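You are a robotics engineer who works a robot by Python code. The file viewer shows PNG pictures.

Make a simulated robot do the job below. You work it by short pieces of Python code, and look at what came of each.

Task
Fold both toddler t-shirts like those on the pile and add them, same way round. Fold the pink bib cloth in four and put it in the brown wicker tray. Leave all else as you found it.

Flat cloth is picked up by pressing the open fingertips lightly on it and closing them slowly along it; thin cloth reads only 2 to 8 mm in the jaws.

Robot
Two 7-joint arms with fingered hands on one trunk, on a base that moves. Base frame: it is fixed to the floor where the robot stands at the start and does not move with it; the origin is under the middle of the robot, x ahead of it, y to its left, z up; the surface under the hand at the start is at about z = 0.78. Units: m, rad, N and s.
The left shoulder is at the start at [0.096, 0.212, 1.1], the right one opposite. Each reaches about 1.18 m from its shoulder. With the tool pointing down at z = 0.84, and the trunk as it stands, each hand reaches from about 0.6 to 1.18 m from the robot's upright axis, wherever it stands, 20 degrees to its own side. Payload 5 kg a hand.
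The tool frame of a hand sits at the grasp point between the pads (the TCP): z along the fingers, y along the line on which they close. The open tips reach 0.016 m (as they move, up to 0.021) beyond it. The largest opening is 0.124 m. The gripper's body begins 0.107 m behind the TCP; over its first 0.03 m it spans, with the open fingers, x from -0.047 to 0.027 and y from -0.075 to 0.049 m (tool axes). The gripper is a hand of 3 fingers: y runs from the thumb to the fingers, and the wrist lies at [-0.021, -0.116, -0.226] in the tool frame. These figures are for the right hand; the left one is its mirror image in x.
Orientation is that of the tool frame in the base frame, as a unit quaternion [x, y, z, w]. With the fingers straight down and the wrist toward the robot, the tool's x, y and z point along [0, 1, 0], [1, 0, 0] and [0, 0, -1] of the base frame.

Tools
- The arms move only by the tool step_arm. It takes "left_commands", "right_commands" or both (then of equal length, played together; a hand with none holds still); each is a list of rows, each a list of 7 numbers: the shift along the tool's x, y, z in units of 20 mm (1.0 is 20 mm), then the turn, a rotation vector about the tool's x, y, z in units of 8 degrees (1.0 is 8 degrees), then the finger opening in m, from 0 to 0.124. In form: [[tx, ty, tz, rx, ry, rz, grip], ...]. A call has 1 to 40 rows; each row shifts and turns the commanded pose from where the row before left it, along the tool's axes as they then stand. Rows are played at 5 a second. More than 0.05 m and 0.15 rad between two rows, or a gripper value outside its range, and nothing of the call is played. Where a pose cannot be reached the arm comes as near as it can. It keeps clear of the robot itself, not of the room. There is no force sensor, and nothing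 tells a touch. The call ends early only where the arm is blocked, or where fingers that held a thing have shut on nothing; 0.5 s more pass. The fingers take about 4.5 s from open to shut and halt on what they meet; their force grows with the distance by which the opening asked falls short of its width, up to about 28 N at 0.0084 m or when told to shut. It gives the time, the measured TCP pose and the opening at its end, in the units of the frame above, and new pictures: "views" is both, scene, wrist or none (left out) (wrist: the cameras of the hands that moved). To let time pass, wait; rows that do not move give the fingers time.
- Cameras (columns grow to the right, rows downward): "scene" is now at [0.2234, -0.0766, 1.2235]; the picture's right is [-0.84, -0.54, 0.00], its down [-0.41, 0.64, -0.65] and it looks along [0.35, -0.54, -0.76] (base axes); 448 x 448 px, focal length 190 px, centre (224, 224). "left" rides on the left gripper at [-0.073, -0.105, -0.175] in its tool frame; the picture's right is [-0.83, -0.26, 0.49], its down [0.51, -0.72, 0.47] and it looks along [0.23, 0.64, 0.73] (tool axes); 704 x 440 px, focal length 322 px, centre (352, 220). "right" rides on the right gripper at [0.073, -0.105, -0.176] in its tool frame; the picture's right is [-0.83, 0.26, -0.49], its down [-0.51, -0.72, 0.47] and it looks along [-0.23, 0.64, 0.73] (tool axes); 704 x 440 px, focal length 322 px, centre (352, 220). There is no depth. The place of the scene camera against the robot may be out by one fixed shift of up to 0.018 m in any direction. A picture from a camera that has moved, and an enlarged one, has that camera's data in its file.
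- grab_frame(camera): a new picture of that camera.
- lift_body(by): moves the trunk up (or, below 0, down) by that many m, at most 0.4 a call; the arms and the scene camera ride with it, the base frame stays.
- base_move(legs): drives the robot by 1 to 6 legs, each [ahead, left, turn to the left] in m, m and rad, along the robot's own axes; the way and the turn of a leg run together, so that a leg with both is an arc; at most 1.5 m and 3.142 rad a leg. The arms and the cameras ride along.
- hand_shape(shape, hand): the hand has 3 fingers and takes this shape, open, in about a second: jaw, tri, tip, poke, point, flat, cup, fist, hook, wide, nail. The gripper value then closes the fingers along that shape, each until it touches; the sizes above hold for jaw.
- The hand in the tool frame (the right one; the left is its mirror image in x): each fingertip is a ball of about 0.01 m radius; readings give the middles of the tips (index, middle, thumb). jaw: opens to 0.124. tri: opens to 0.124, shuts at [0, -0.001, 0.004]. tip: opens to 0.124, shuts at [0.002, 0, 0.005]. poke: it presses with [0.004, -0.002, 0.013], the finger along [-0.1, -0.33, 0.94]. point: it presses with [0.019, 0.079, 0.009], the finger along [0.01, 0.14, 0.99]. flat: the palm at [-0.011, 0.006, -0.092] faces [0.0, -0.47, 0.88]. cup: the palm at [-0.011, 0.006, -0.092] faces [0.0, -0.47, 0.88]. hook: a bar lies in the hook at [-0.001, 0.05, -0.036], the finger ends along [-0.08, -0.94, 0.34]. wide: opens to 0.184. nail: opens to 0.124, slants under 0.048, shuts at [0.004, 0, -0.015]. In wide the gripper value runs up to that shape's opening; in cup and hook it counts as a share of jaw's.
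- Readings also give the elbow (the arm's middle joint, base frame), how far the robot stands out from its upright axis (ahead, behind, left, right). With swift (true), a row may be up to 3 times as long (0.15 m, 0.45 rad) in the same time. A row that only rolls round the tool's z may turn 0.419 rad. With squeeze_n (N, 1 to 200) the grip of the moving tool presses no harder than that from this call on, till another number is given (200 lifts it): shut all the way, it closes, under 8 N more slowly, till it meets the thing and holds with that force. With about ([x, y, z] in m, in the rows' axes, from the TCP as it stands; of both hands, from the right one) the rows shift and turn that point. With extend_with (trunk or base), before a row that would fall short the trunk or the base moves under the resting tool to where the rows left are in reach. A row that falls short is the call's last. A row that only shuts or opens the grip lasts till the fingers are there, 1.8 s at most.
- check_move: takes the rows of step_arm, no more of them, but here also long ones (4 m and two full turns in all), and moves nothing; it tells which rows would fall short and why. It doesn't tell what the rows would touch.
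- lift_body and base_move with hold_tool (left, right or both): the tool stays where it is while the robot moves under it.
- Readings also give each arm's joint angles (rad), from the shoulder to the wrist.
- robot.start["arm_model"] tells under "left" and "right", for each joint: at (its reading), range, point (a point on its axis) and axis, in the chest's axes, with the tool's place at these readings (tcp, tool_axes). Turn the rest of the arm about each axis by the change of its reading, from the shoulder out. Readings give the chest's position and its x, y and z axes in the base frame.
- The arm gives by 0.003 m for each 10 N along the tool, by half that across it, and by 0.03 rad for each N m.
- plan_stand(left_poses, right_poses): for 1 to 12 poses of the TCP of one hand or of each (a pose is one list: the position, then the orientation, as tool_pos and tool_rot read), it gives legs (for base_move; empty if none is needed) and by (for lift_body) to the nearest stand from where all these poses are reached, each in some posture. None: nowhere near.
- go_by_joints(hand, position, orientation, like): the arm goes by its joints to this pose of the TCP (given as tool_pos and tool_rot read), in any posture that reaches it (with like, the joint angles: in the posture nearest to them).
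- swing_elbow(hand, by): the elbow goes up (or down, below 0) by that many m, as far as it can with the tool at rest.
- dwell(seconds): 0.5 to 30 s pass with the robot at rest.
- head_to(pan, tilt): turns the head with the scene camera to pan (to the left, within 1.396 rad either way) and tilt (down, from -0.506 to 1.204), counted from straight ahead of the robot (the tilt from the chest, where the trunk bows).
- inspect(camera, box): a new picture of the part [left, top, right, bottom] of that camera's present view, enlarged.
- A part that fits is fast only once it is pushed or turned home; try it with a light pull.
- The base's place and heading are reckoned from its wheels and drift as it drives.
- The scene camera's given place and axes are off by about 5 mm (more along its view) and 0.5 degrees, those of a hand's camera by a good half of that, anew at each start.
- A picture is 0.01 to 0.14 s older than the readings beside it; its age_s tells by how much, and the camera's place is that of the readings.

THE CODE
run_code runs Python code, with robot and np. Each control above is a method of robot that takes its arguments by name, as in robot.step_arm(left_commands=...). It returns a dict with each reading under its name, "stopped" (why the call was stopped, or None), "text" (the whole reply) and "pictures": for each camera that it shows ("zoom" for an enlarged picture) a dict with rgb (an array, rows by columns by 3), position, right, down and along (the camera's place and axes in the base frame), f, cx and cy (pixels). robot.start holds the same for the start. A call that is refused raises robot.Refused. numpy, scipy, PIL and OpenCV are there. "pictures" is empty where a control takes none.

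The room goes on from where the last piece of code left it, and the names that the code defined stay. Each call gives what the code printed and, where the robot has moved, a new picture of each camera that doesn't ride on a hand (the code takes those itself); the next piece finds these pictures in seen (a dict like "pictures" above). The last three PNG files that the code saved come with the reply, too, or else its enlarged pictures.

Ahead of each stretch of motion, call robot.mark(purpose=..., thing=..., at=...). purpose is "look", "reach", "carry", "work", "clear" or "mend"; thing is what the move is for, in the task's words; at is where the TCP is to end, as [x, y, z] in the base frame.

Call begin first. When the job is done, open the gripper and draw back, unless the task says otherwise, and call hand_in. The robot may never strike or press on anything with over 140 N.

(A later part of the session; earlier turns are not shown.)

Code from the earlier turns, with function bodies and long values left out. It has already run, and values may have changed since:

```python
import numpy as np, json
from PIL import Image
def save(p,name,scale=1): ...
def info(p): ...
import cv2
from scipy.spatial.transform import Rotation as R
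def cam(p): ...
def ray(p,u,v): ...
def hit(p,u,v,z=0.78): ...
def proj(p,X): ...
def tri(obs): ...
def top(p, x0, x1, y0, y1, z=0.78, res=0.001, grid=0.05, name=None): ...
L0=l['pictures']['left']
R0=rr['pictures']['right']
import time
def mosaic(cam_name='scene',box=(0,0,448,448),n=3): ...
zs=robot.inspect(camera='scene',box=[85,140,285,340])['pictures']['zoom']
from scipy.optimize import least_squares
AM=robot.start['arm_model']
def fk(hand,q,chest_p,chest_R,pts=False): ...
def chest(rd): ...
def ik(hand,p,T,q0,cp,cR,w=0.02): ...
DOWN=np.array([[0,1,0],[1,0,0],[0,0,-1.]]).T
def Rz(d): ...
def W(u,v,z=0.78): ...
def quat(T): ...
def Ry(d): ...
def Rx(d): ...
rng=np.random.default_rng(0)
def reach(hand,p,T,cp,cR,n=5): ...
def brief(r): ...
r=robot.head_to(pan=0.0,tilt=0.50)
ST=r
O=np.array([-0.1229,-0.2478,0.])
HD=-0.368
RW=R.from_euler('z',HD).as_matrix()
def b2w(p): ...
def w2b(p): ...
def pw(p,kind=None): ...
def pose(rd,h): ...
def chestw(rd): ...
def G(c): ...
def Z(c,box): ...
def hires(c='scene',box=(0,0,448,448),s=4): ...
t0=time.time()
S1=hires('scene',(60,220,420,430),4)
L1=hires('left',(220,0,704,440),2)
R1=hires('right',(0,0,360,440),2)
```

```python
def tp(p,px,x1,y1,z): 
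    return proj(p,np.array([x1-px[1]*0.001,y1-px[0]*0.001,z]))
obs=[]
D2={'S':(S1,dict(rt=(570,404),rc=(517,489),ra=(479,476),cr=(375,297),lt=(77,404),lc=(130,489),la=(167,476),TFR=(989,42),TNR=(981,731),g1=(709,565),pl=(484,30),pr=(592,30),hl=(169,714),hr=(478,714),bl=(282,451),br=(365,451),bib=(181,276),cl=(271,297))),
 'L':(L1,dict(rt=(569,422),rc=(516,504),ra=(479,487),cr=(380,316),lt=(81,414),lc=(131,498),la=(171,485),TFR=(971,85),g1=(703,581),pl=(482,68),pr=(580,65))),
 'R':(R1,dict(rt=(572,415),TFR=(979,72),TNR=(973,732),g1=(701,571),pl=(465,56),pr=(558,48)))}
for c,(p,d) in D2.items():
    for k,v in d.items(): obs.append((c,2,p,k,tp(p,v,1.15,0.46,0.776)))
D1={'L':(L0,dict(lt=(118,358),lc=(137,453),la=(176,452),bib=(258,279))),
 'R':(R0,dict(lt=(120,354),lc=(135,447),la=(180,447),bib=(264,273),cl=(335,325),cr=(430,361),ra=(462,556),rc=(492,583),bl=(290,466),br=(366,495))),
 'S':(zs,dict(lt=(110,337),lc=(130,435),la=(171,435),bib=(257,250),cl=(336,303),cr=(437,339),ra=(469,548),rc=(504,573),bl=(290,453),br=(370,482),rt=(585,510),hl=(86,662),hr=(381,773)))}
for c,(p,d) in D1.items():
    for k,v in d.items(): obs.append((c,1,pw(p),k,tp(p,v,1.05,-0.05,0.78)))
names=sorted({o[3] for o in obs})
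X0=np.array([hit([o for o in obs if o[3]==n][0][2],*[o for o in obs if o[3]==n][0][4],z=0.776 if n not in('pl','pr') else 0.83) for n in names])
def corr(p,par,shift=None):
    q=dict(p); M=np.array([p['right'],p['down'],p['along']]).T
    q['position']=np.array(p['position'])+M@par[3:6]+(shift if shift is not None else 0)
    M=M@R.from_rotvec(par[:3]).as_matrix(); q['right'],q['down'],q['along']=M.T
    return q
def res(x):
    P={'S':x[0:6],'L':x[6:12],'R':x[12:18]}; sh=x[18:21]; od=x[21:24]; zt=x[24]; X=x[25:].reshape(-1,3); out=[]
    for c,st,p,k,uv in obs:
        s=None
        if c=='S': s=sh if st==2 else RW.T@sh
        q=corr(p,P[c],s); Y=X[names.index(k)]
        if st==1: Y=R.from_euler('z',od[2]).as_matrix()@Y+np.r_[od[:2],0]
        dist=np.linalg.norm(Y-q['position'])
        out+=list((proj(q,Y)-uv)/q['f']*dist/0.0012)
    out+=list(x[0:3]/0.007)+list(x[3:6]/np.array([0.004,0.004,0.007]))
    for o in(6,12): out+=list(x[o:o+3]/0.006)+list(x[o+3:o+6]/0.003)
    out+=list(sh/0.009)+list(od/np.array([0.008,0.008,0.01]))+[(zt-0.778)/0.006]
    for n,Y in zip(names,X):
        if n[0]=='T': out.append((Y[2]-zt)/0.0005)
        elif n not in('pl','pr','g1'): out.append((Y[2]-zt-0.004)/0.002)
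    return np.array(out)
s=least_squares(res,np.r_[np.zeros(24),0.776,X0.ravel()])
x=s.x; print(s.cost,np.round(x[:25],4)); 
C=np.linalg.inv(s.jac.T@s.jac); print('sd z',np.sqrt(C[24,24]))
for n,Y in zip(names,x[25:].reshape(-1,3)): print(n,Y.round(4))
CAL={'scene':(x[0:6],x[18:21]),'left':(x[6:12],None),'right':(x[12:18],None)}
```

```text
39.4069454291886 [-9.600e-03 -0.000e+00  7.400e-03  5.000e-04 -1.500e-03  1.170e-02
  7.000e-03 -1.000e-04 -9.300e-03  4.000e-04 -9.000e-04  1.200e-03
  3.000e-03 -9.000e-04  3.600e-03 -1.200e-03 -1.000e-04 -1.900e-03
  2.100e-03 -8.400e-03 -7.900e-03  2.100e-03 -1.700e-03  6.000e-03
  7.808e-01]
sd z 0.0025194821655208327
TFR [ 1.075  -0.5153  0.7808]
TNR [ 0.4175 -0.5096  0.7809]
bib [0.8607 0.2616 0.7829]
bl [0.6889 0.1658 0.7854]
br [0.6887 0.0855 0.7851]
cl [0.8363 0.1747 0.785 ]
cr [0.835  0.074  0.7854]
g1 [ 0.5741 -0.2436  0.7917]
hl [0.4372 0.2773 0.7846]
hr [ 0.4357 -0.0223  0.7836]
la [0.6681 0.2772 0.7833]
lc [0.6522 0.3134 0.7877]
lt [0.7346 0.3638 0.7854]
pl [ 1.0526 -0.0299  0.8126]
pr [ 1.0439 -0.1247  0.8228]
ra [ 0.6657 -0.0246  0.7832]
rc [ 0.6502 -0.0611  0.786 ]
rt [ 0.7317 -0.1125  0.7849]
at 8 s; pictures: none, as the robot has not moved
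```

```python
from scipy.interpolate import PchipInterpolator
from scipy.spatial.transform import Slerp
ZT=0.781
def G(c):
    q=corr(pw(robot.grab_frame(camera=c)['pictures'][c],c),*CAL[c]); return q
def Z(c,box): return corr(pw(robot.inspect(camera=c,box=[int(round(b)) for b in box])['pictures']['zoom'],c),*CAL[c])
def ori(yaw=0,pitch=0,roll=0):
    # yaw: to the left; pitch>0: fingers point toward the finger side (forward); roll about the closing axis
    return Rz(yaw)@Ry(-pitch)@Rx(roll)@DOWN
CMD={h:[*pose(ST,h),ST[h+'_width']] for h in('left','right')}
def interp(h,keys,start=None,lin=False):
    p0,T0,g0=start if start is not None else CMD[h]
    ts=[0];P=[np.array(p0)];Ts=[T0];Gs=[g0]
    for k in keys:
        p,T,g,n=k
        ts.append(ts[-1]+n);P.append(P[-1] if p is None else np.array(p,float));Ts.append(Ts[-1] if T is None else T);Gs.append(Gs[-1] if g is None else g)
    t=np.arange(1,ts[-1]+1)
    P=np.array(P)
    pp=np.stack([np.interp(t,ts,P[:,i]) for i in range(3)],1) if (lin or len(ts)<3) else PchipInterpolator(ts,P)(t)
    TT=Slerp(ts,R.from_matrix(np.array(Ts)))(t).as_matrix(); gg=np.interp(t,ts,Gs)
    return [(pp[i],TT[i],float(gg[i])) for i in range(len(t))]
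def rows(h,seq,start=None):
    p,T,g=start if start is not None else CMD[h]; out=[]
    for q,U,gg in seq:
        d=T.T@(q-p); rv=R.from_matrix(T.T@U).as_rotvec()
        out.append([*(d/0.02).tolist(),*(np.degrees(rv)/8).tolist(),float(np.clip(gg,0,0.124))]); p,T=q,U
    return out
def lim(rw):
    a=np.array(rw); return round(np.linalg.norm(a[:,:3],axis=1).max()*0.02,4), round(np.radians(np.linalg.norm(a[:,3:6],axis=1).max()*8),3)
def prep(L=None,Rr=None,lin=False):
    sq={}
    for h,k in(('left',L),('right',Rr)):
        if k is not None: sq[h]=interp(h,k,lin=lin) if len(k[0])==4 else list(k)
    n=max(len(s) for s in sq.values())
    for h in sq: sq[h]+= [sq[h][-1]]*(n-len(sq[h]))
    return sq
def check(L=None,Rr=None,lin=False):
    sq=prep(L,Rr,lin); n=len(next(iter(sq.values())))
    print('rows',n,{h:lim(rows(h,s)) for h,s in sq.items()})
    if n>40:
        idx=np.unique(np.linspace(0,n-1,40).round().astype(int)); sq={h:[s[i] for i in idx] for h,s in sq.items()}
    r=robot.check_move(**{h+'_commands':rows(h,s) for h,s in sq.items()}); print(r['text'])
def status(r=None):
    r=r or ST
    for h in('left','right'):
        p,T=pose(r,h); e=R.from_matrix(T@CMD[h][1].T).as_rotvec()
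        print(h,'pos',p.round(4),'err mm',((p-CMD[h][0])*1000).round(1),'rot err',np.degrees(e).round(1),'w',r[h+'_width'],'q',r[h+'_joint angles'],'elb',b2w(r[h+'_elbow']).round(2))
    print('t',r['t'],'stopped',r['stopped'])
def move(L=None,Rr=None,lin=False,quiet=False,**kw):
    global ST
    sq=prep(L,Rr,lin); n=len(next(iter(sq.values())))
    for h,s in sq.items():
        a,b=lim(rows(h,s)); k=3 if kw.get('swift') else 1
        assert a<=0.05*k and b<=0.15*k,(h,a,b)
    for i in range(0,n,40):
        part={h:s[i:i+40] for h,s in sq.items()}
        r=robot.step_arm(**{h+'_commands':rows(h,s) for h,s in part.items()},**kw); ST=r
        for h,s in part.items(): CMD[h]=list(s[-1])
        if r['stopped']:
            print(r['text'][:900])
            for h in part: CMD[h][0],CMD[h][1]=pose(r,h)
            break
    if not quiet: status()
    return ST
def mark(purpose,thing,at): robot.mark(purpose=purpose,thing=thing,at=[float(v) for v in w2b(at)])
def tips(h,r=None):
    r=r or ST; p,T=pose(r,h); return np.array([p+T@np.array(t) for t in r[h+'_fingertips']])
YC=0.127
Lk=[((0.74,YC+0.10,0.98),ori(0),0.07,10),((0.778,YC+0.117,0.85),ori(0),0.05,7)]
Rk=[((0.74,YC-0.20,0.98),ori(0),0.07,11),((0.778,YC-0.117,0.85),ori(0),0.05,6)]
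check(Lk,Rk)
```

```text
rows 17 {'left': (np.float64(0.0445), np.float64(0.001)), 'right': (np.float64(0.0654), np.float64(0.001))}
right hand would fall short: row 13, 14, 15, 16, 17 (row 13: joint 1, 2 at its end (1 is at the shoulder); short by 0.003 m and 0.0 rad; another posture of the arm reaches the last pose; with extend_with the robot looks for a place from which the rows are in reach)
left fingertips at the last pose, as now bent (base frame): [[0.753, -0.335, 0.845], [0.763, -0.312, 0.844], [0.623, -0.275, 0.847]]
right fingertips at the last pose, as now bent (base frame): [[0.676, -0.536, 0.846], [0.668, -0.56, 0.845], [0.54, -0.493, 0.848]]
at 8 s; pictures: scene
```

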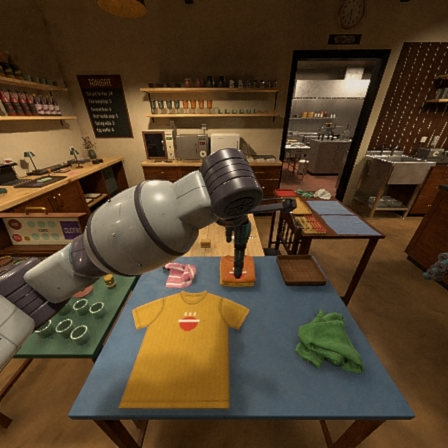

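```python
CP,CR=chestw(ST); print(CP,CR.round(2))
def best_ik(hand,p,T,q0=None,n=6,show=False):
    rg=np.array(AM[hand]['range']); mid=rg.mean(1); hw=(rg[:,1]-rg[:,0])/2; sols=[]
    def f(q):
        pp,TT=fk(hand,q,CP,CR)
        return np.r_[(pp-p)*100,R.from_matrix(TT@T.T).as_rotvec()*30,((q-mid)/hw)**3*0.3]
    seeds=[q0] if q0 is not None else [np.array([1.0,0.9,-0.9,1.6,0.8,-1.2,1.2])]+[rng.uniform(rg[:,0],rg[:,1]) for _ in range(n)]
    for s0 in seeds:
        s=least_squares(f,np.clip(s0,rg[:,0]+0.04,rg[:,1]-0.04),bounds=(rg[:,0]+0.03,rg[:,1]-0.03),max_nfev=80)
        sols.append((s.cost,s.x,np.linalg.norm(s.fun[:3])/100,np.linalg.norm(s.fun[3:6])/30))
    sols.sort(key=lambda a:a[0])
    if show:
        last=None
        for c,q,e,er in sols:
            if e<0.004 and (last is None or abs(c-last)>1e-3):
                print('   ',q.round(2),'margin %.2f'%np.min(np.minimum(q-rg[:,0],rg[:,1]-q)),'elbow',fk(hand,q,CP,CR,True)[3].round(2)); last=c
    return sols[0]
for p,T in [((0.778,0.01,0.80),ori(0)),((0.778,-0.08,1.22),ori(0)),((0.46,-0.08,0.80),ori(0,25)),((0.46,0.2,0.80),ori(60)),((0.95,-0.13,0.86),ori(30,0))]:
    print(p); best_ik('right',np.array(p),T,show=True)
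```

```text
[ 0.03724919 -0.00182156  1.309     ] [[ 0.93 -0.    0.36]
 [ 0.    1.    0.  ]
 [-0.36  0.    0.93]]
(0.778, 0.01, 0.8)
    [ 1.33  0.44 -1.32  1.59  0.44 -1.27  1.19] margin 0.74 elbow [ 0.43 -0.39  1.06]
    [ 1.01  0.28 -0.85  1.59  0.19 -1.38  0.83] margin 0.63 elbow [ 0.36 -0.32  0.94]
    [ 1.71  0.44 -1.85  1.59 -2.5   1.08 -1.62] margin 0.36 elbow [ 0.49 -0.39  1.19]
(0.778, -0.08, 1.22)
    [ 2.12  0.67 -1.5   1.79  1.17 -1.44  1.13] margin 0.57 elbow [ 0.45 -0.48  1.38]
    [ 2.2   0.67 -1.61  1.79 -1.93  1.37 -1.98] margin 0.64 elbow [ 0.44 -0.48  1.4 ]
    [-0.67  2.52  1.17  1.79 -1.78  1.14 -1.91] margin 0.05 elbow [ 0.41 -0.47  1.5 ]
(0.46, -0.08, 0.8)
    [ 0.03  0.43 -0.6   2.36 -0.63 -1.05  0.87] margin 0.15 elbow [-0.06 -0.4   0.87]
(0.46, 0.2, 0.8)
    [ 1.13  0.36 -1.41  2.03  0.51 -1.17  0.52] margin 0.49 elbow [ 0.38 -0.35  0.97]
    [ 1.53  0.35 -1.82  2.03 -2.6   0.97 -2.22] margin 0.27 elbow [ 0.48 -0.34  1.11]
(0.95, -0.13, 0.86)
    [ 1.44  0.44 -1.06  1.05  1.07 -0.92 -0.04] margin 0.84 elbow [ 0.46 -0.39  1.1 ]
    [ 2.03 -0.37  2.37  1.05  1.85  0.77  1.6 ] margin 0.03 elbow [ 0.51 -0.06  1.32]
    [ 1.85  0.48 -1.93  1.08 -1.57  0.53 -2.97] margin 0.03 elbow [ 0.49 -0.4   1.25]
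at 8 s; pictures: none, as the robot has not moved
```

```python
def gobj(h,p,T,like=None):
    global ST
    kw=dict(hand=h,position=[float(v) for v in w2b(p)],orientation=R.from_matrix(RW@T).as_quat().tolist())
    if like is not None: kw['like']=[float(v) for v in like]
    ST=robot.go_by_joints(**kw); CMD[h][0]=np.array(p,float); CMD[h][1]=T
    if ST['stopped']: print(ST['text'][:600]); CMD[h][0],CMD[h][1]=pose(ST,h)
    status()
mark('reach','yellow toddler t-shirt, shoulders',(0.778,YC+0.117,0.80))
move(L=[((0.765,YC+0.117,0.96),ori(0),0.085,9)])
c,q,e,er=best_ik('right',np.array([0.765,-0.02,0.96]),ori(0),q0=np.array([1.4,0.5,-1.3,1.6,0.5,-1.3,1.2])); print(q.round(2),e,er)
mark('reach','yellow toddler t-shirt, shoulders',(0.778,YC-0.117,0.80))
gobj('right',(0.765,-0.02,0.96),ori(0),like=q)
print(ST['left_fingertips'],ST['right_fingertips'])
```

```text
left pos [0.7645 0.2437 0.9593] err mm [-0.5 -0.3 -0.7] rot err [-0.   0.2  0.3] w 0.0853 q [1.422, 0.932, -1.155, 1.861, 0.782, -1.234, 0.927] elb [0.33 0.57 1.16]
right pos [ 0.5121 -0.5285  1.1207] err mm [-0.1 -0.4  0. ] rot err [0. 0. 0.] w 0.1237 q [0.297, 2.541, -0.62, 2.208, 0.805, 0.044, 1.497] elb [ 0.11 -0.5   1.68]
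t 10.5 stopped None
[ 1.69  0.58 -1.5   1.8   0.74 -1.35  1.3 ] 4.060276498400009e-06 2.4844552062264163e-05
left pos [0.7646 0.2438 0.9589] err mm [-0.4 -0.2 -1.1] rot err [-0.   0.2 -0.3] w 0.0856 q [1.424, 0.932, -1.155, 1.861, 0.785, -1.229, 0.918] elb [0.33 0.58 1.16]
right pos [ 0.7648 -0.0198  0.9602] err mm [-0.2  0.2  0.2] rot err [ 0.3  0.1 -0.1] w 0.1237 q [1.635, 0.572, -1.433, 1.801, 0.712, -1.377, 1.264] elb [ 0.46 -0.44  1.18]
t 17.5 stopped None
[[-0.0078, 0.0515, 0.0051], [0.0158, 0.0525, 0.005], [-0.0006, -0.0535, 0.0037]] [[0.0091, 0.071, 0.0047], [-0.0162, 0.0717, 0.0061], [-0.0002, -0.0717, 0.0026]]
at 18 s; pictures: scene
```

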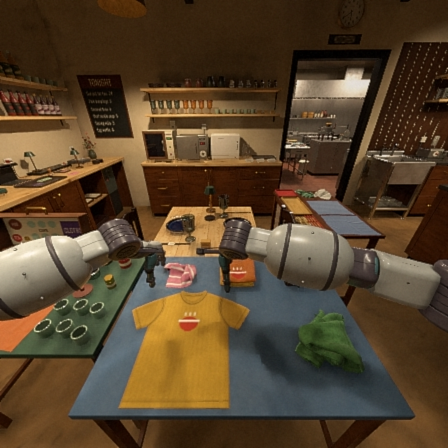

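```python
CMD['right'][2]=0.1237
mark('reach','yellow toddler t-shirt, shoulders',(0.778,YC-0.117,0.80))
move(L=[((0.776,YC+0.117,0.86),ori(0),0.06,8),((0.778,YC+0.117,0.818),ori(0),0.05,6)],
     Rr=[((0.776,YC-0.119,0.86),ori(0),0.08,8),((0.778,YC-0.117,0.818),ori(0),0.05,6)])
print(ST['left_fingertips'],ST['right_fingertips']); print(tips('left').round(4),tips('right').round(4))
def mk(p,pts,name,scale=1,col=(255,0,255)):
    im=np.ascontiguousarray(np.asarray(p['rgb']).astype(np.uint8))
    im=cv2.resize(im,None,fx=scale,fy=scale,interpolation=cv2.INTER_CUBIC)
    for X in pts:
        u,v=proj(p,X)*scale; cv2.circle(im,(int(u),int(v)),3,col,1)
    Image.fromarray(im).save(name)
for h in('left','right'):
    t=tips(h); g=t.copy(); g[:,2]=ZT
    mk(G(h),list(t)+list(g),h[0]+'.png',1.4)
```

```text
left pos [0.7774 0.2431 0.8171] err mm [-0.6 -0.9 -0.9] rot err [-0.   0.2 -0.3] w 0.051 q [1.274, 0.86, -1.208, 1.7, 0.627, -1.04, 0.946] elb [0.33 0.55 1.1 ]
right pos [0.7777 0.0101 0.8182] err mm [-0.3  0.1  0.2] rot err [-0.2  0.1 -0.1] w 0.0475 q [1.496, 0.469, -1.513, 1.614, 0.543, -1.229, 1.311] elb [ 0.46 -0.4   1.11]
t 20.8 stopped None
[[-0.0074, 0.0354, 0.0053], [0.0146, 0.0355, 0.004], [0.0, -0.0349, 0.0032]] [[0.0084, 0.0288, 0.0039], [-0.0154, 0.034, 0.0042], [0.0004, -0.029, 0.0013]]
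[[0.8127 0.2356 0.8117]
 [0.8129 0.2576 0.813 ]
 [0.7425 0.2433 0.814 ]] [[ 0.8066  0.0184  0.8142]
 [ 0.8117 -0.0054  0.814 ]
 [ 0.7487  0.0105  0.817 ]]
at 21 s; pictures: scene, l.png, r.png
```

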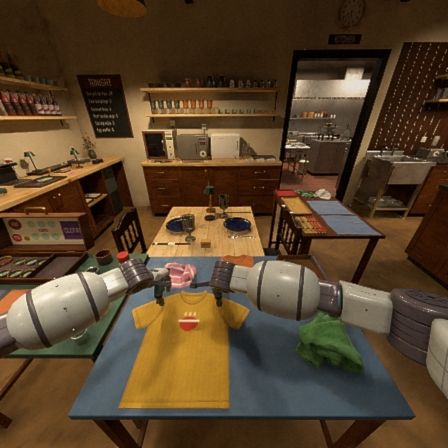

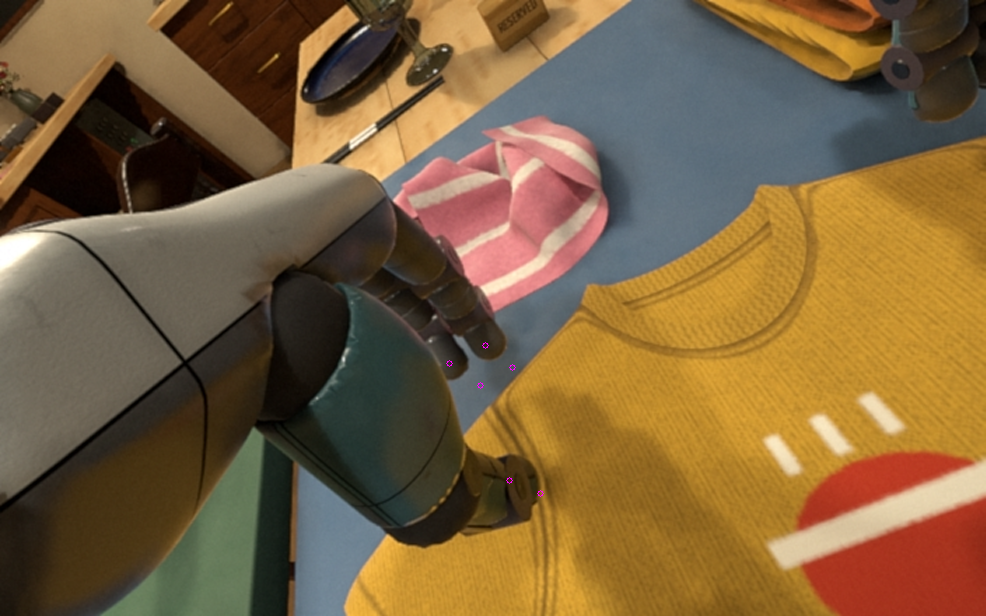

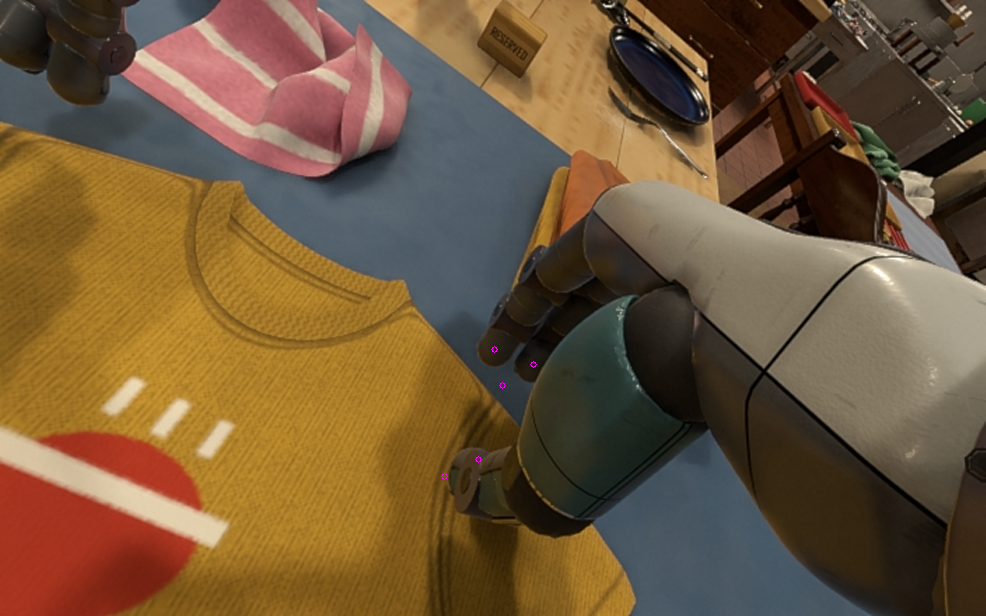

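```python
Lp=G('left');Rp=G('right')
print(tri([(Lp,586/1.4,286/1.4),(Rp,243/1.4,182/1.4)])); print(tri([(Lp,758/1.4,186/1.4),(Rp,403/1.4,281/1.4)]))
print(tri([(Lp,889/1.4,415/1.4),(Rp,217/1.4,438/1.4)]),tri([(Lp,829/1.4,434/1.4),(Rp,171/1.4,417/1.4)]))
move(L=[((0.776,YC+0.117,0.797),None,0.05,4)],Rr=[((0.776,YC-0.117,0.797),None,0.05,4)])
print(ST['left_fingertips'],ST['right_fingertips']); print(tips('left').round(4),tips('right').round(4))
```

```text
(array([0.84451067, 0.17686488, 0.77563369]), [0.0027454951288779037, 0.0027454951288778118])
(array([0.83638659, 0.07490229, 0.78433256]), [0.001737020335970545, 0.0017370203359700917])
(array([0.71609139, 0.10748612, 0.79130771]), [0.0036589168437430163, 0.003658916843743243]) (array([0.71821349, 0.12615949, 0.78660808]), [0.0027449287225991617, 0.0027449287225992367])
left pos [0.7754 0.2433 0.7963] err mm [-0.6 -0.7 -0.7] rot err [-0.   0.2 -0.3] w 0.051 q [1.26, 0.853, -1.225, 1.679, 0.602, -1.009, 0.962] elb [0.33 0.55 1.1 ]
right pos [0.776  0.0108 0.7978] err mm [-0.   0.8  0.8] rot err [-0.2  0.1 -0.1] w 0.0494 q [1.48, 0.461, -1.534, 1.59, 0.524, -1.203, 1.326] elb [ 0.46 -0.39  1.11]
t 22.2 stopped None
[[-0.0074, 0.0354, 0.0053], [0.0146, 0.0355, 0.004], [-0.0002, -0.0355, 0.0027]] [[0.0086, 0.0338, 0.0041], [-0.0161, 0.0347, 0.0042], [-0.0005, -0.0359, 0.004]]
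[[0.8107 0.2358 0.7909]
 [0.8109 0.2578 0.7922]
 [0.7399 0.2433 0.7937]] [[ 0.8098  0.0193  0.7936]
 [ 0.8106 -0.0054  0.7936]
 [ 0.7401  0.0103  0.7939]]
at 22 s; pictures: scene
```

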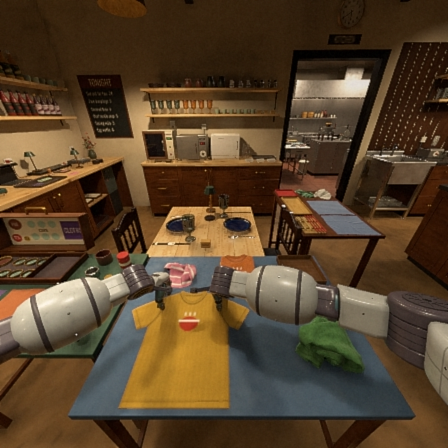

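```python
move(L=[((0.776,YC+0.117,0.7935),None,0.05,1)],Rr=[((0.776,YC-0.117,0.7935),None,0.05,1)])
print(ST['left_fingertips'],ST['right_fingertips']); print(tips('left').round(4),tips('right').round(4))
save(Z('left',[260,190,480,410]),'l.png',1);save(Z('right',[240,190,460,410]),'r.png',1)
```

```text
left pos [0.7749 0.2432 0.7924] err mm [-1.1 -0.8 -1.1] rot err [-0.   0.2 -0.3] w 0.051 q [1.255, 0.85, -1.227, 1.674, 0.599, -1.004, 0.962] elb [0.33 0.55 1.09]
right pos [0.776  0.0106 0.7971] err mm [0.  0.6 3.6] rot err [-0.1  0.1 -0.1] w 0.0502 q [1.478, 0.461, -1.532, 1.588, 0.522, -1.201, 1.326] elb [ 0.46 -0.39  1.11]
t 23.0 stopped None
[[-0.0074, 0.0354, 0.0053], [0.0146, 0.0355, 0.004], [-0.0002, -0.0355, 0.0027]] [[0.0093, 0.0353, 0.0045], [-0.0161, 0.0347, 0.0042], [-0.0005, -0.0359, 0.004]]
[[0.8102 0.2357 0.787 ]
 [0.8104 0.2577 0.7883]
 [0.7394 0.2432 0.7898]] [[ 0.8114  0.0198  0.7925]
 [ 0.8107 -0.0056  0.7929]
 [ 0.7401  0.0102  0.7931]]
at 23 s; pictures: scene, l.png, r.png
```

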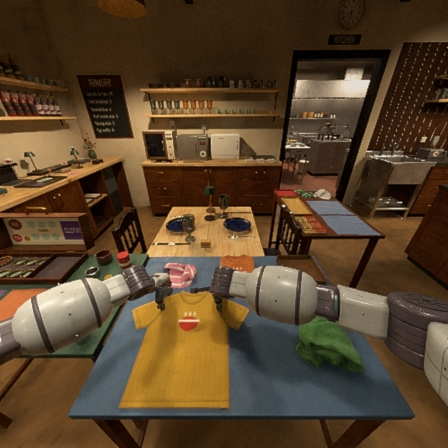

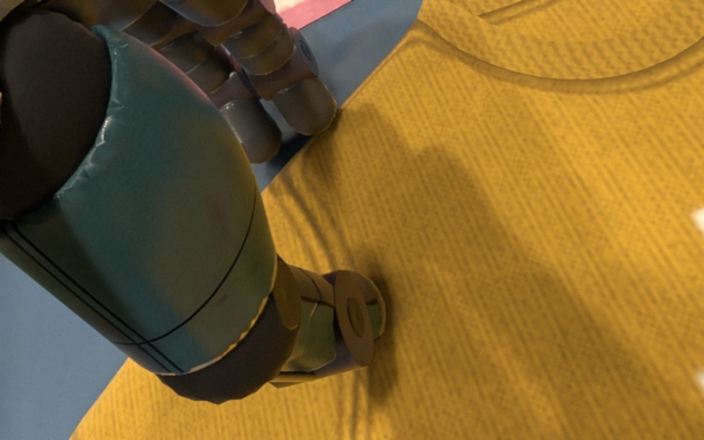

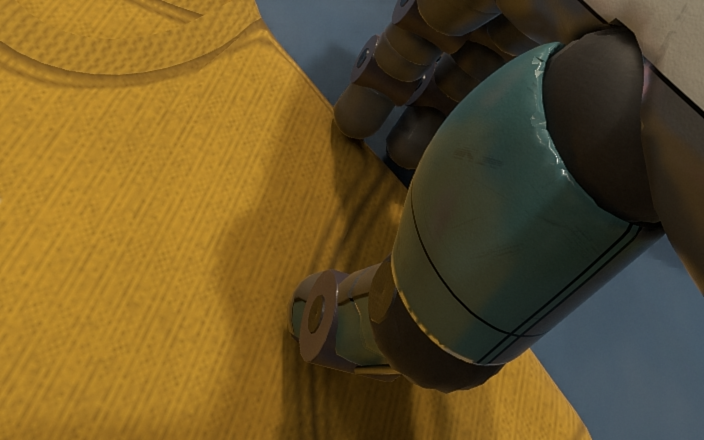

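```python
move(L=[((0.776,YC+0.117,0.7895),None,0.05,1)],Rr=[((0.776,YC-0.117,0.796),None,0.05,1)])
print(ST['left_fingertips'],ST['right_fingertips'])
```

```text
left pos [0.7747 0.2433 0.7916] err mm [-1.3 -0.7  2.1] rot err [-0.   0.2 -0.3] w 0.051 q [1.253, 0.848, -1.225, 1.672, 0.599, -1.004, 0.96] elb [0.33 0.55 1.1 ]
right pos [0.7755 0.0106 0.7974] err mm [-0.5  0.6  1.4] rot err [-0.1  0.1 -0.1] w 0.0502 q [1.478, 0.461, -1.531, 1.59, 0.522, -1.203, 1.326] elb [ 0.46 -0.39  1.11]
t 23.4 stopped None
[[-0.0074, 0.0354, 0.0053], [0.0146, 0.0355, 0.004], [-0.0004, -0.0355, 0.0025]] [[0.0093, 0.0353, 0.0045], [-0.0161, 0.0347, 0.0042], [-0.0005, -0.0359, 0.004]]
at 23 s; pictures: scene
```

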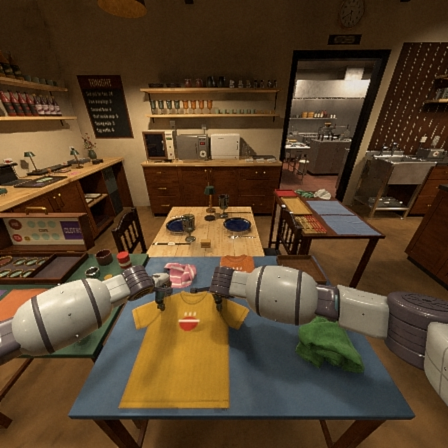

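```python
ZP={'left':0.7905,'right':0.796}
def closeseq(h,z=None,step=0.005,tail=2):
    p,T,g=CMD[h]; p=np.array(p); 
    if z is not None: p[2]=z
    gs=list(np.arange(g-step,0.0125,-step))+[0.0]*tail
    return [(p,T,float(x)) for x in gs]
move(L=closeseq('left',ZP['left']),Rr=closeseq('right',ZP['right']))
print(ST['left_fingertips'],ST['right_fingertips'])
mark('work','yellow toddler t-shirt, turn face down',(0.70,YC+0.117,1.2))
move(L=[((0.772,YC+0.117,0.845),None,0,4)],Rr=[((0.772,YC-0.117,0.85),None,0,4)])
print(ST['left_fingertips'],ST['right_fingertips'])
save(G('left'),'l.png',1);save(G('right'),'r.png',1); save(Z('scene',[120,240,270,390]),'a.png',2)
```

```text
left pos [0.7757 0.2431 0.7904] err mm [-0.3 -0.9 -0.1] rot err [-0.   0.2 -0.3] w 0.0084 q [1.253, 0.848, -1.225, 1.67, 0.595, -1.002, 0.962] elb [0.33 0.55 1.09]
right pos [0.776  0.0107 0.7963] err mm [0.  0.7 0.3] rot err [-0.2 -0.  -0.1] w 0.0111 q [1.477, 0.461, -1.532, 1.59, 0.52, -1.203, 1.326] elb [ 0.46 -0.39  1.11]
t 27.1 stopped None
[[-0.0088, 0.0123, 0.0034], [0.0136, 0.0076, 0.0031], [-0.0008, -0.0055, 0.0001]] [[0.0088, 0.013, 0.0027], [-0.0161, 0.0109, 0.0028], [0.0015, -0.0054, 0.0012]]
left pos [0.7712 0.2434 0.8441] err mm [-0.8 -0.6 -0.9] rot err [-0.   0.2 -0.3] w 0.0005 q [1.302, 0.883, -1.208, 1.747, 0.653, -1.075, 0.951] elb [0.33 0.56 1.12]
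right pos [0.771  0.0103 0.8498] err mm [-1.   0.3 -0.2] rot err [-0.2 -0.  -0.1] w 0.0049 q [1.527, 0.485, -1.504, 1.667, 0.572, -1.274, 1.312] elb [ 0.46 -0.4   1.13]
t 28.5 stopped None
[[-0.0109, 0.0087, 0.0048], [0.0153, 0.0073, 0.0033], [-0.0002, -0.0064, 0.0022]] [[0.0104, 0.0122, 0.0051], [-0.0153, 0.0095, 0.0033], [0.0008, -0.0054, 0.0009]]
at 31 s; pictures: scene, l.png, r.png, a.png
```

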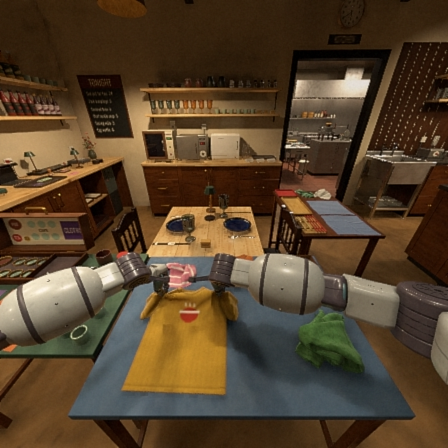

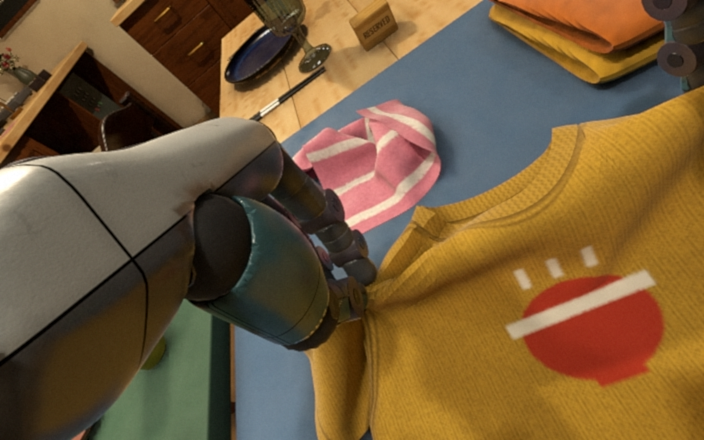

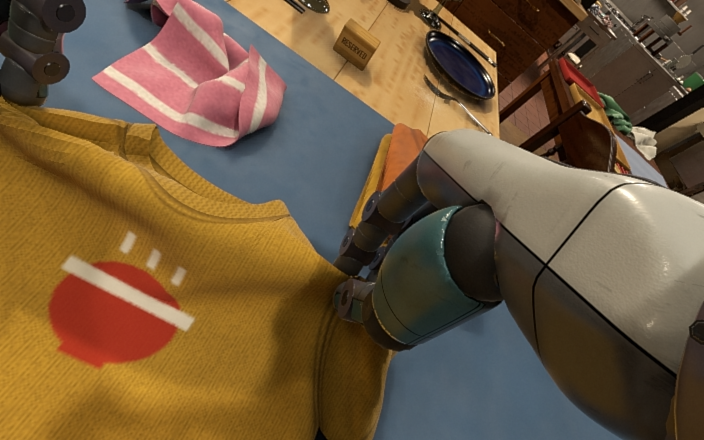

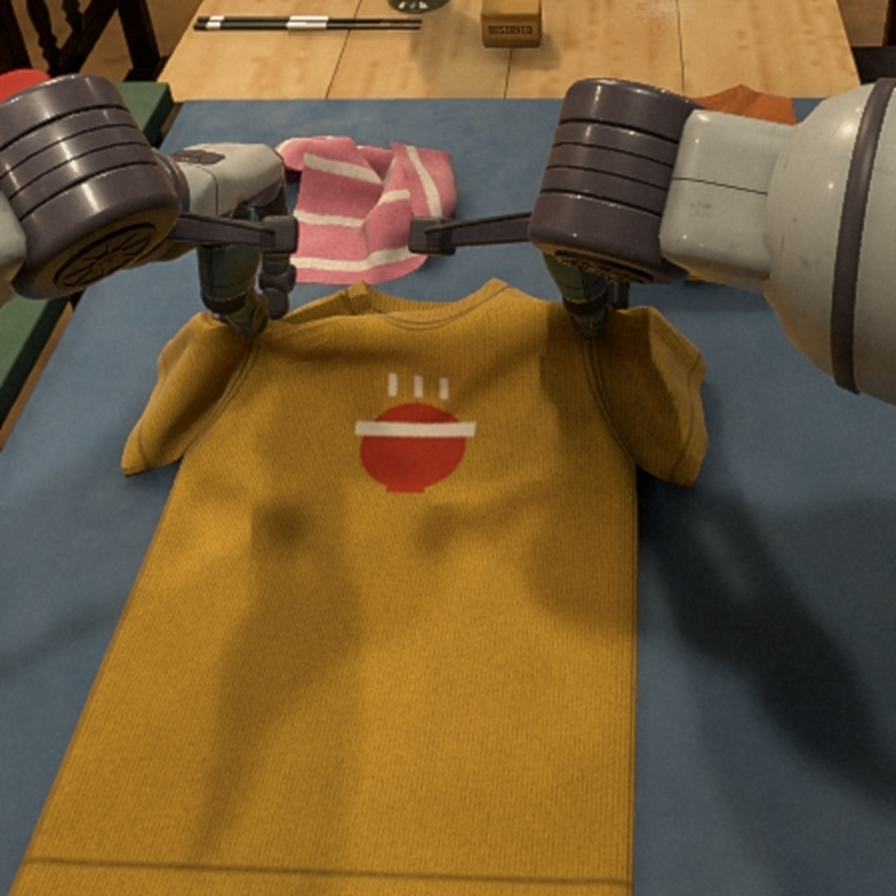

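```python
DZ={'left':-0.003,'right':0.003}
def both(keys,half=0.117,yawL=0):
    L=[((x,y+half,z+DZ['left']),ori(-yawL,pt),g,n) for x,y,z,pt,g,n in keys]
    Rr=[((x,y-half,z+DZ['right']),ori(yawL,pt),g,n) for x,y,z,pt,g,n in keys]
    return dict(L=L,Rr=Rr)
k=both([(0.765,0.10,1.02,0,0,7),(0.79,0.04,1.19,0,0,9)])
check(**k)
move(**k)
save(Z('scene',[100,170,300,370]),'a.png',2);save(G('left'),'l.png',1);save(G('right'),'r.png',1)
```

```text
rows 16 {'left': (np.float64(0.027), np.float64(0.0)), 'right': (np.float64(0.0272), np.float64(0.0))}
every row is in reach
left fingertips at the last pose, as now bent (base frame): [[0.674, -0.399, 1.181], [0.683, -0.373, 1.182], [0.666, -0.384, 1.185]]
right fingertips at the last pose, as now bent (base frame): [[0.601, -0.599, 1.188], [0.59, -0.621, 1.19], [0.581, -0.6, 1.192]]
left pos [0.79   0.1573 1.1858] err mm [-0.   0.3 -1.2] rot err [ 0.1  0.2 -0.1] w 0.0003 q [1.742, 0.733, -1.07, 1.798, 0.972, -1.583, 0.901] elb [0.43 0.51 1.25]
right pos [ 0.7902 -0.0764  1.1928] err mm [ 0.2  0.6 -0.2] rot err [-0.1  0.1 -0.3] w 0.0049 q [1.888, 0.628, -1.257, 1.766, 1.011, -1.557, 1.058] elb [ 0.46 -0.47  1.29]
t 38.5 stopped None
at 40 s; pictures: scene, a.png, l.png, r.png
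```

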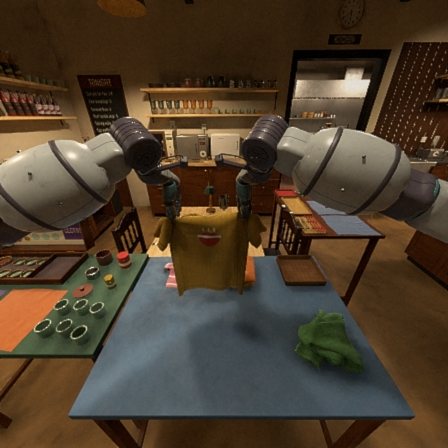

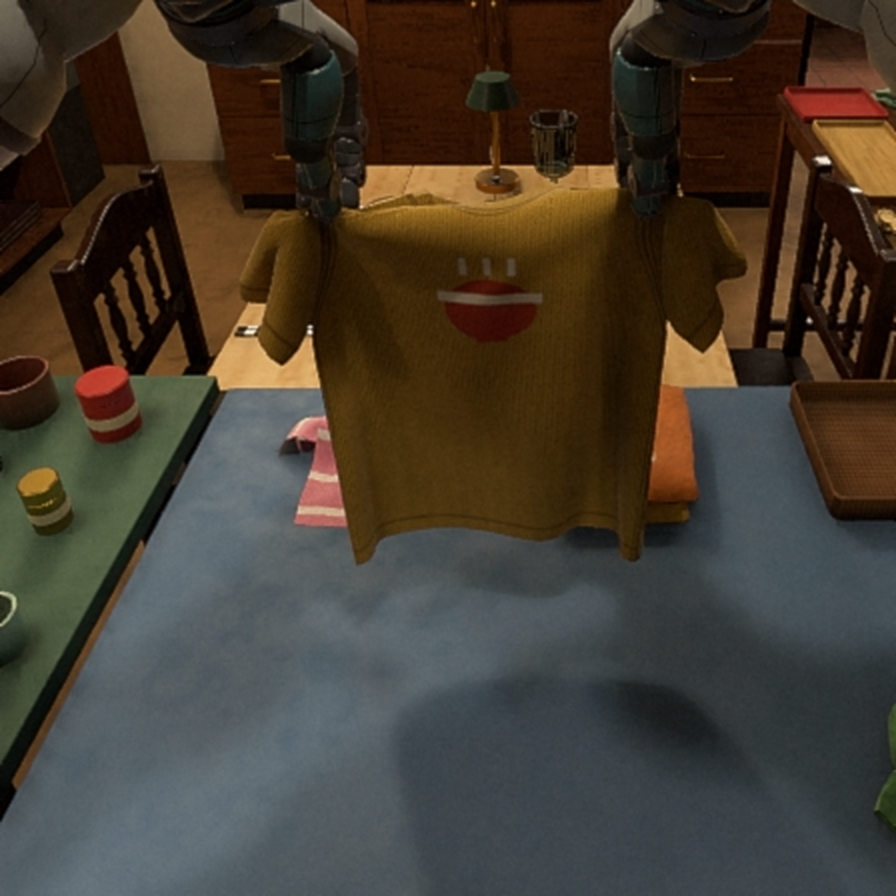

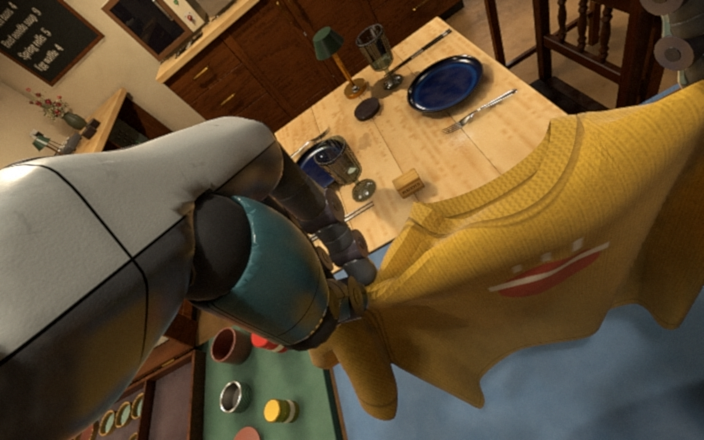

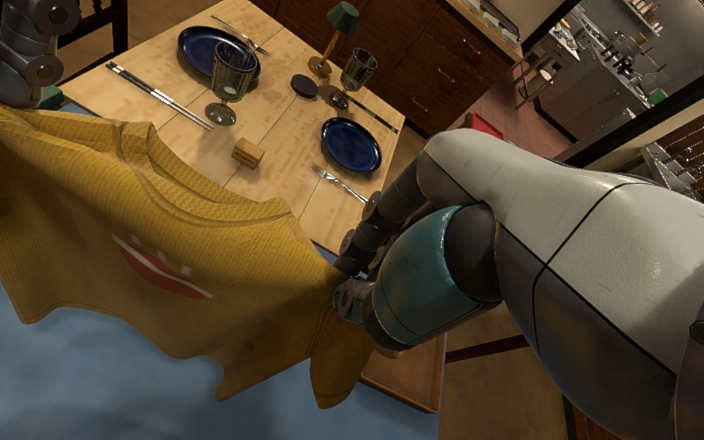

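```python
Sp=Z('scene',[100,170,300,370]);Lp=G('left');Rp=G('right')
print(tri([(Sp,358/2,563/2),(Lp,482,408),(Rp,22,322)]))
print(tri([(Sp,630/2,560/2),(Lp,680,328),(Rp,220,400)]))
print(tri([(Sp,280/2,362/2),(Lp,385,418)]),tri([(Sp,705/2,350/2),(Rp,327,407)]))
k=both([(0.835,0.04,1.165,0,0,3),(0.79,0.04,1.10,4,0,3),(0.66,0.04,0.965,15,0,7),(0.56,0.04,0.87,25,0,6),(0.49,0.04,0.815,30,0,5)])
check(**k)
```

```text
(array([0.73497737, 0.16021962, 0.87276302]), [0.0008938357894193071, 0.00304535680074767, 0.0032429210527348514])
(array([ 0.7361089 , -0.07432527,  0.87278061]), [0.002117310752353294, 0.002629844944650202, 0.002017706878144327])
(array([0.72990867, 0.1930406 , 1.09066465]), [0.0029204289061488353, 0.002920428906148815]) (array([ 0.73680723, -0.12146372,  1.09366396]), [0.0021898283797628965, 0.002189828379762912])
rows 24 {'left': (np.float64(0.0301), np.float64(0.029)), 'right': (np.float64(0.0301), np.float64(0.029))}
every row is in reach
left fingertips at the last pose, as now bent (base frame): [[0.395, -0.292, 0.812], [0.403, -0.266, 0.812], [0.386, -0.277, 0.809]]
right fingertips at the last pose, as now bent (base frame): [[0.322, -0.491, 0.82], [0.31, -0.513, 0.82], [0.303, -0.493, 0.815]]
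at 40 s; pictures: scene, 075_zoom.png
```

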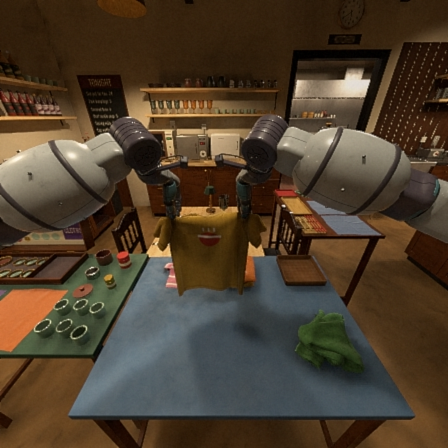

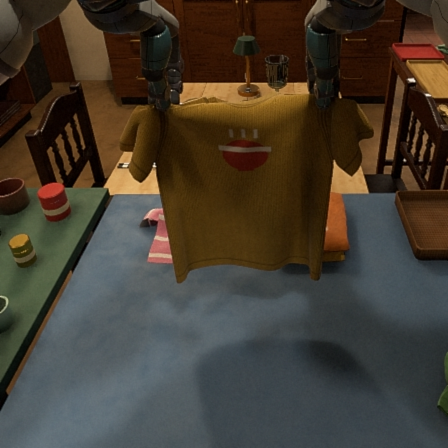

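```python
k=both([(0.82,0.04,1.135,10,0,6)],half=0.119,yawL=28)
check(**k); move(**k)
Sp=Z('scene',[100,170,300,370]);Lp=G('left');Rp=G('right')
save(Sp,'a.png',2);save(Lp,'l.png',1);save(Rp,'r.png',1)
```

```text
rows 6 {'left': (np.float64(0.0104), np.float64(0.086)), 'right': (np.float64(0.0104), np.float64(0.086))}
every row is in reach
left fingertips at the last pose, as now bent (base frame): [[0.697, -0.408, 1.128], [0.716, -0.39, 1.128], [0.696, -0.391, 1.129]]
right fingertips at the last pose, as now bent (base frame): [[0.625, -0.605, 1.135], [0.625, -0.63, 1.137], [0.608, -0.616, 1.136]]
left pos [0.8199 0.1587 1.1319] err mm [-0.1 -0.3 -0.1] rot err [-0.1  0.2  0.1] w 0.0 q [1.599, 0.826, -1.035, 1.761, 1.107, -1.115, 0.379] elb [0.39 0.54 1.2 ]
right pos [ 0.8201 -0.0783  1.1384] err mm [0.1 0.7 0.4] rot err [ 0.1  0.1 -0.2] w 0.0049 q [1.754, 0.738, -1.239, 1.763, 1.061, -1.084, 0.565] elb [ 0.43 -0.51  1.24]
t 41.9 stopped None
at 44 s; pictures: scene, a.png, l.png, r.png
```

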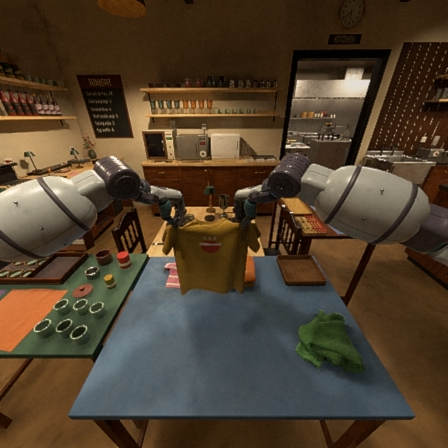

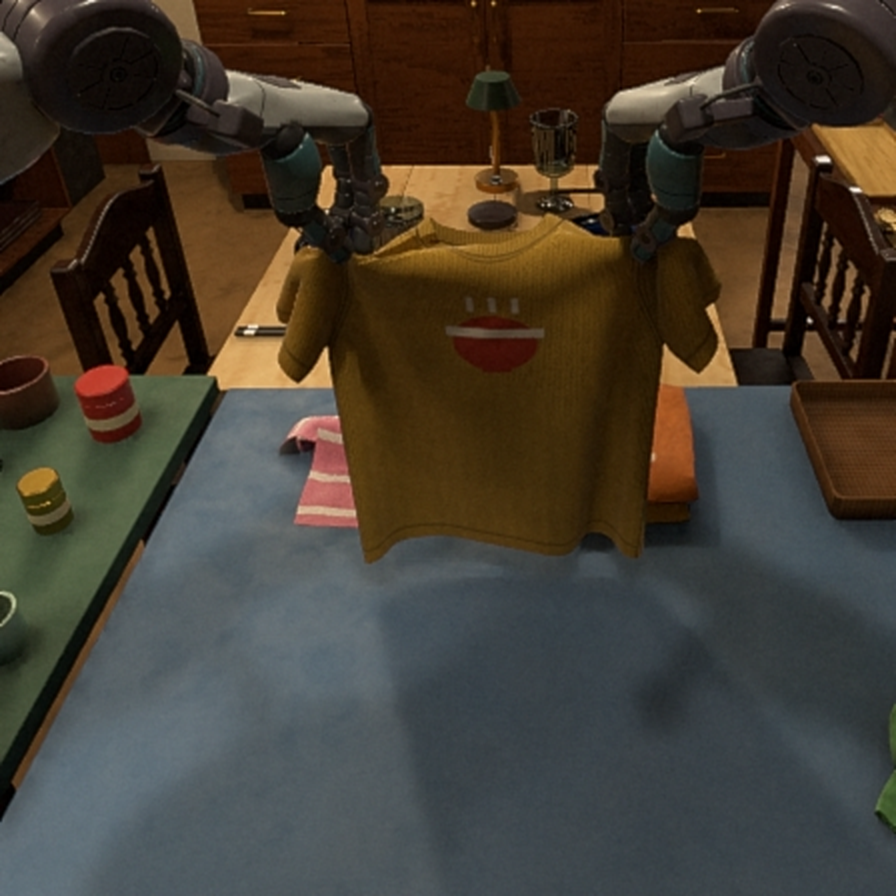

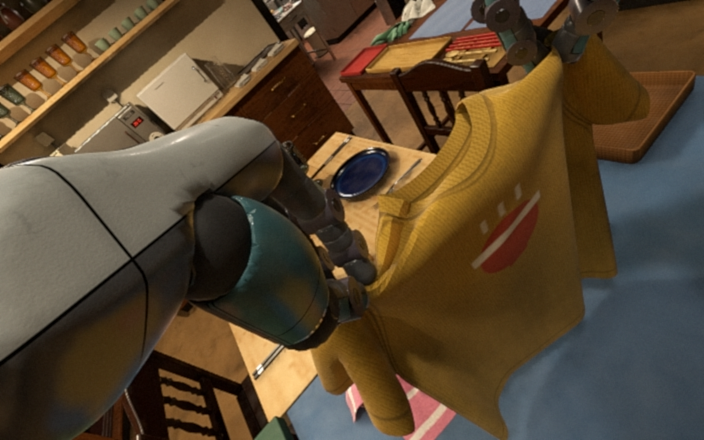

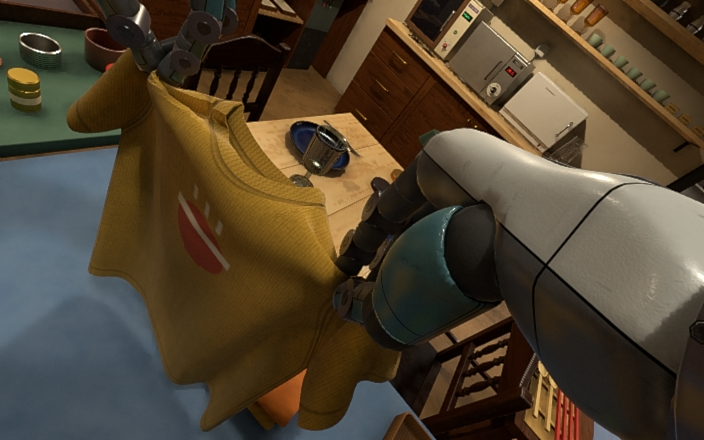

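```python
k=both([(0.835,0.04,1.122,10,0,2),(0.80,0.04,1.08,12,0,3),(0.66,0.04,0.945,18,0,9)],half=0.119,yawL=28)
move(**k)
Sp=Z('scene',[110,220,310,420]);Lp=G('left');Rp=G('right')
save(Sp,'a.png',2);save(Lp,'l.png',1);save(Rp,'r.png',1)
```

```text
left pos [0.6597 0.1583 0.9413] err mm [-0.3 -0.7 -0.7] rot err [-0.2  0.2 -0.2] w 0.0 q [1.11, 1.068, -1.037, 2.171, 0.567, -0.789, 0.74] elb [0.24 0.61 1.12]
right pos [ 0.66   -0.078   0.9481] err mm [0.  1.  0.1] rot err [-0.1  0.1 -0. ] w 0.0049 q [1.34, 0.942, -1.3, 2.185, 0.428, -0.909, 0.965] elb [ 0.32 -0.58  1.14]
t 50.9 stopped None
at 53 s; pictures: scene, a.png, l.png, r.png
```

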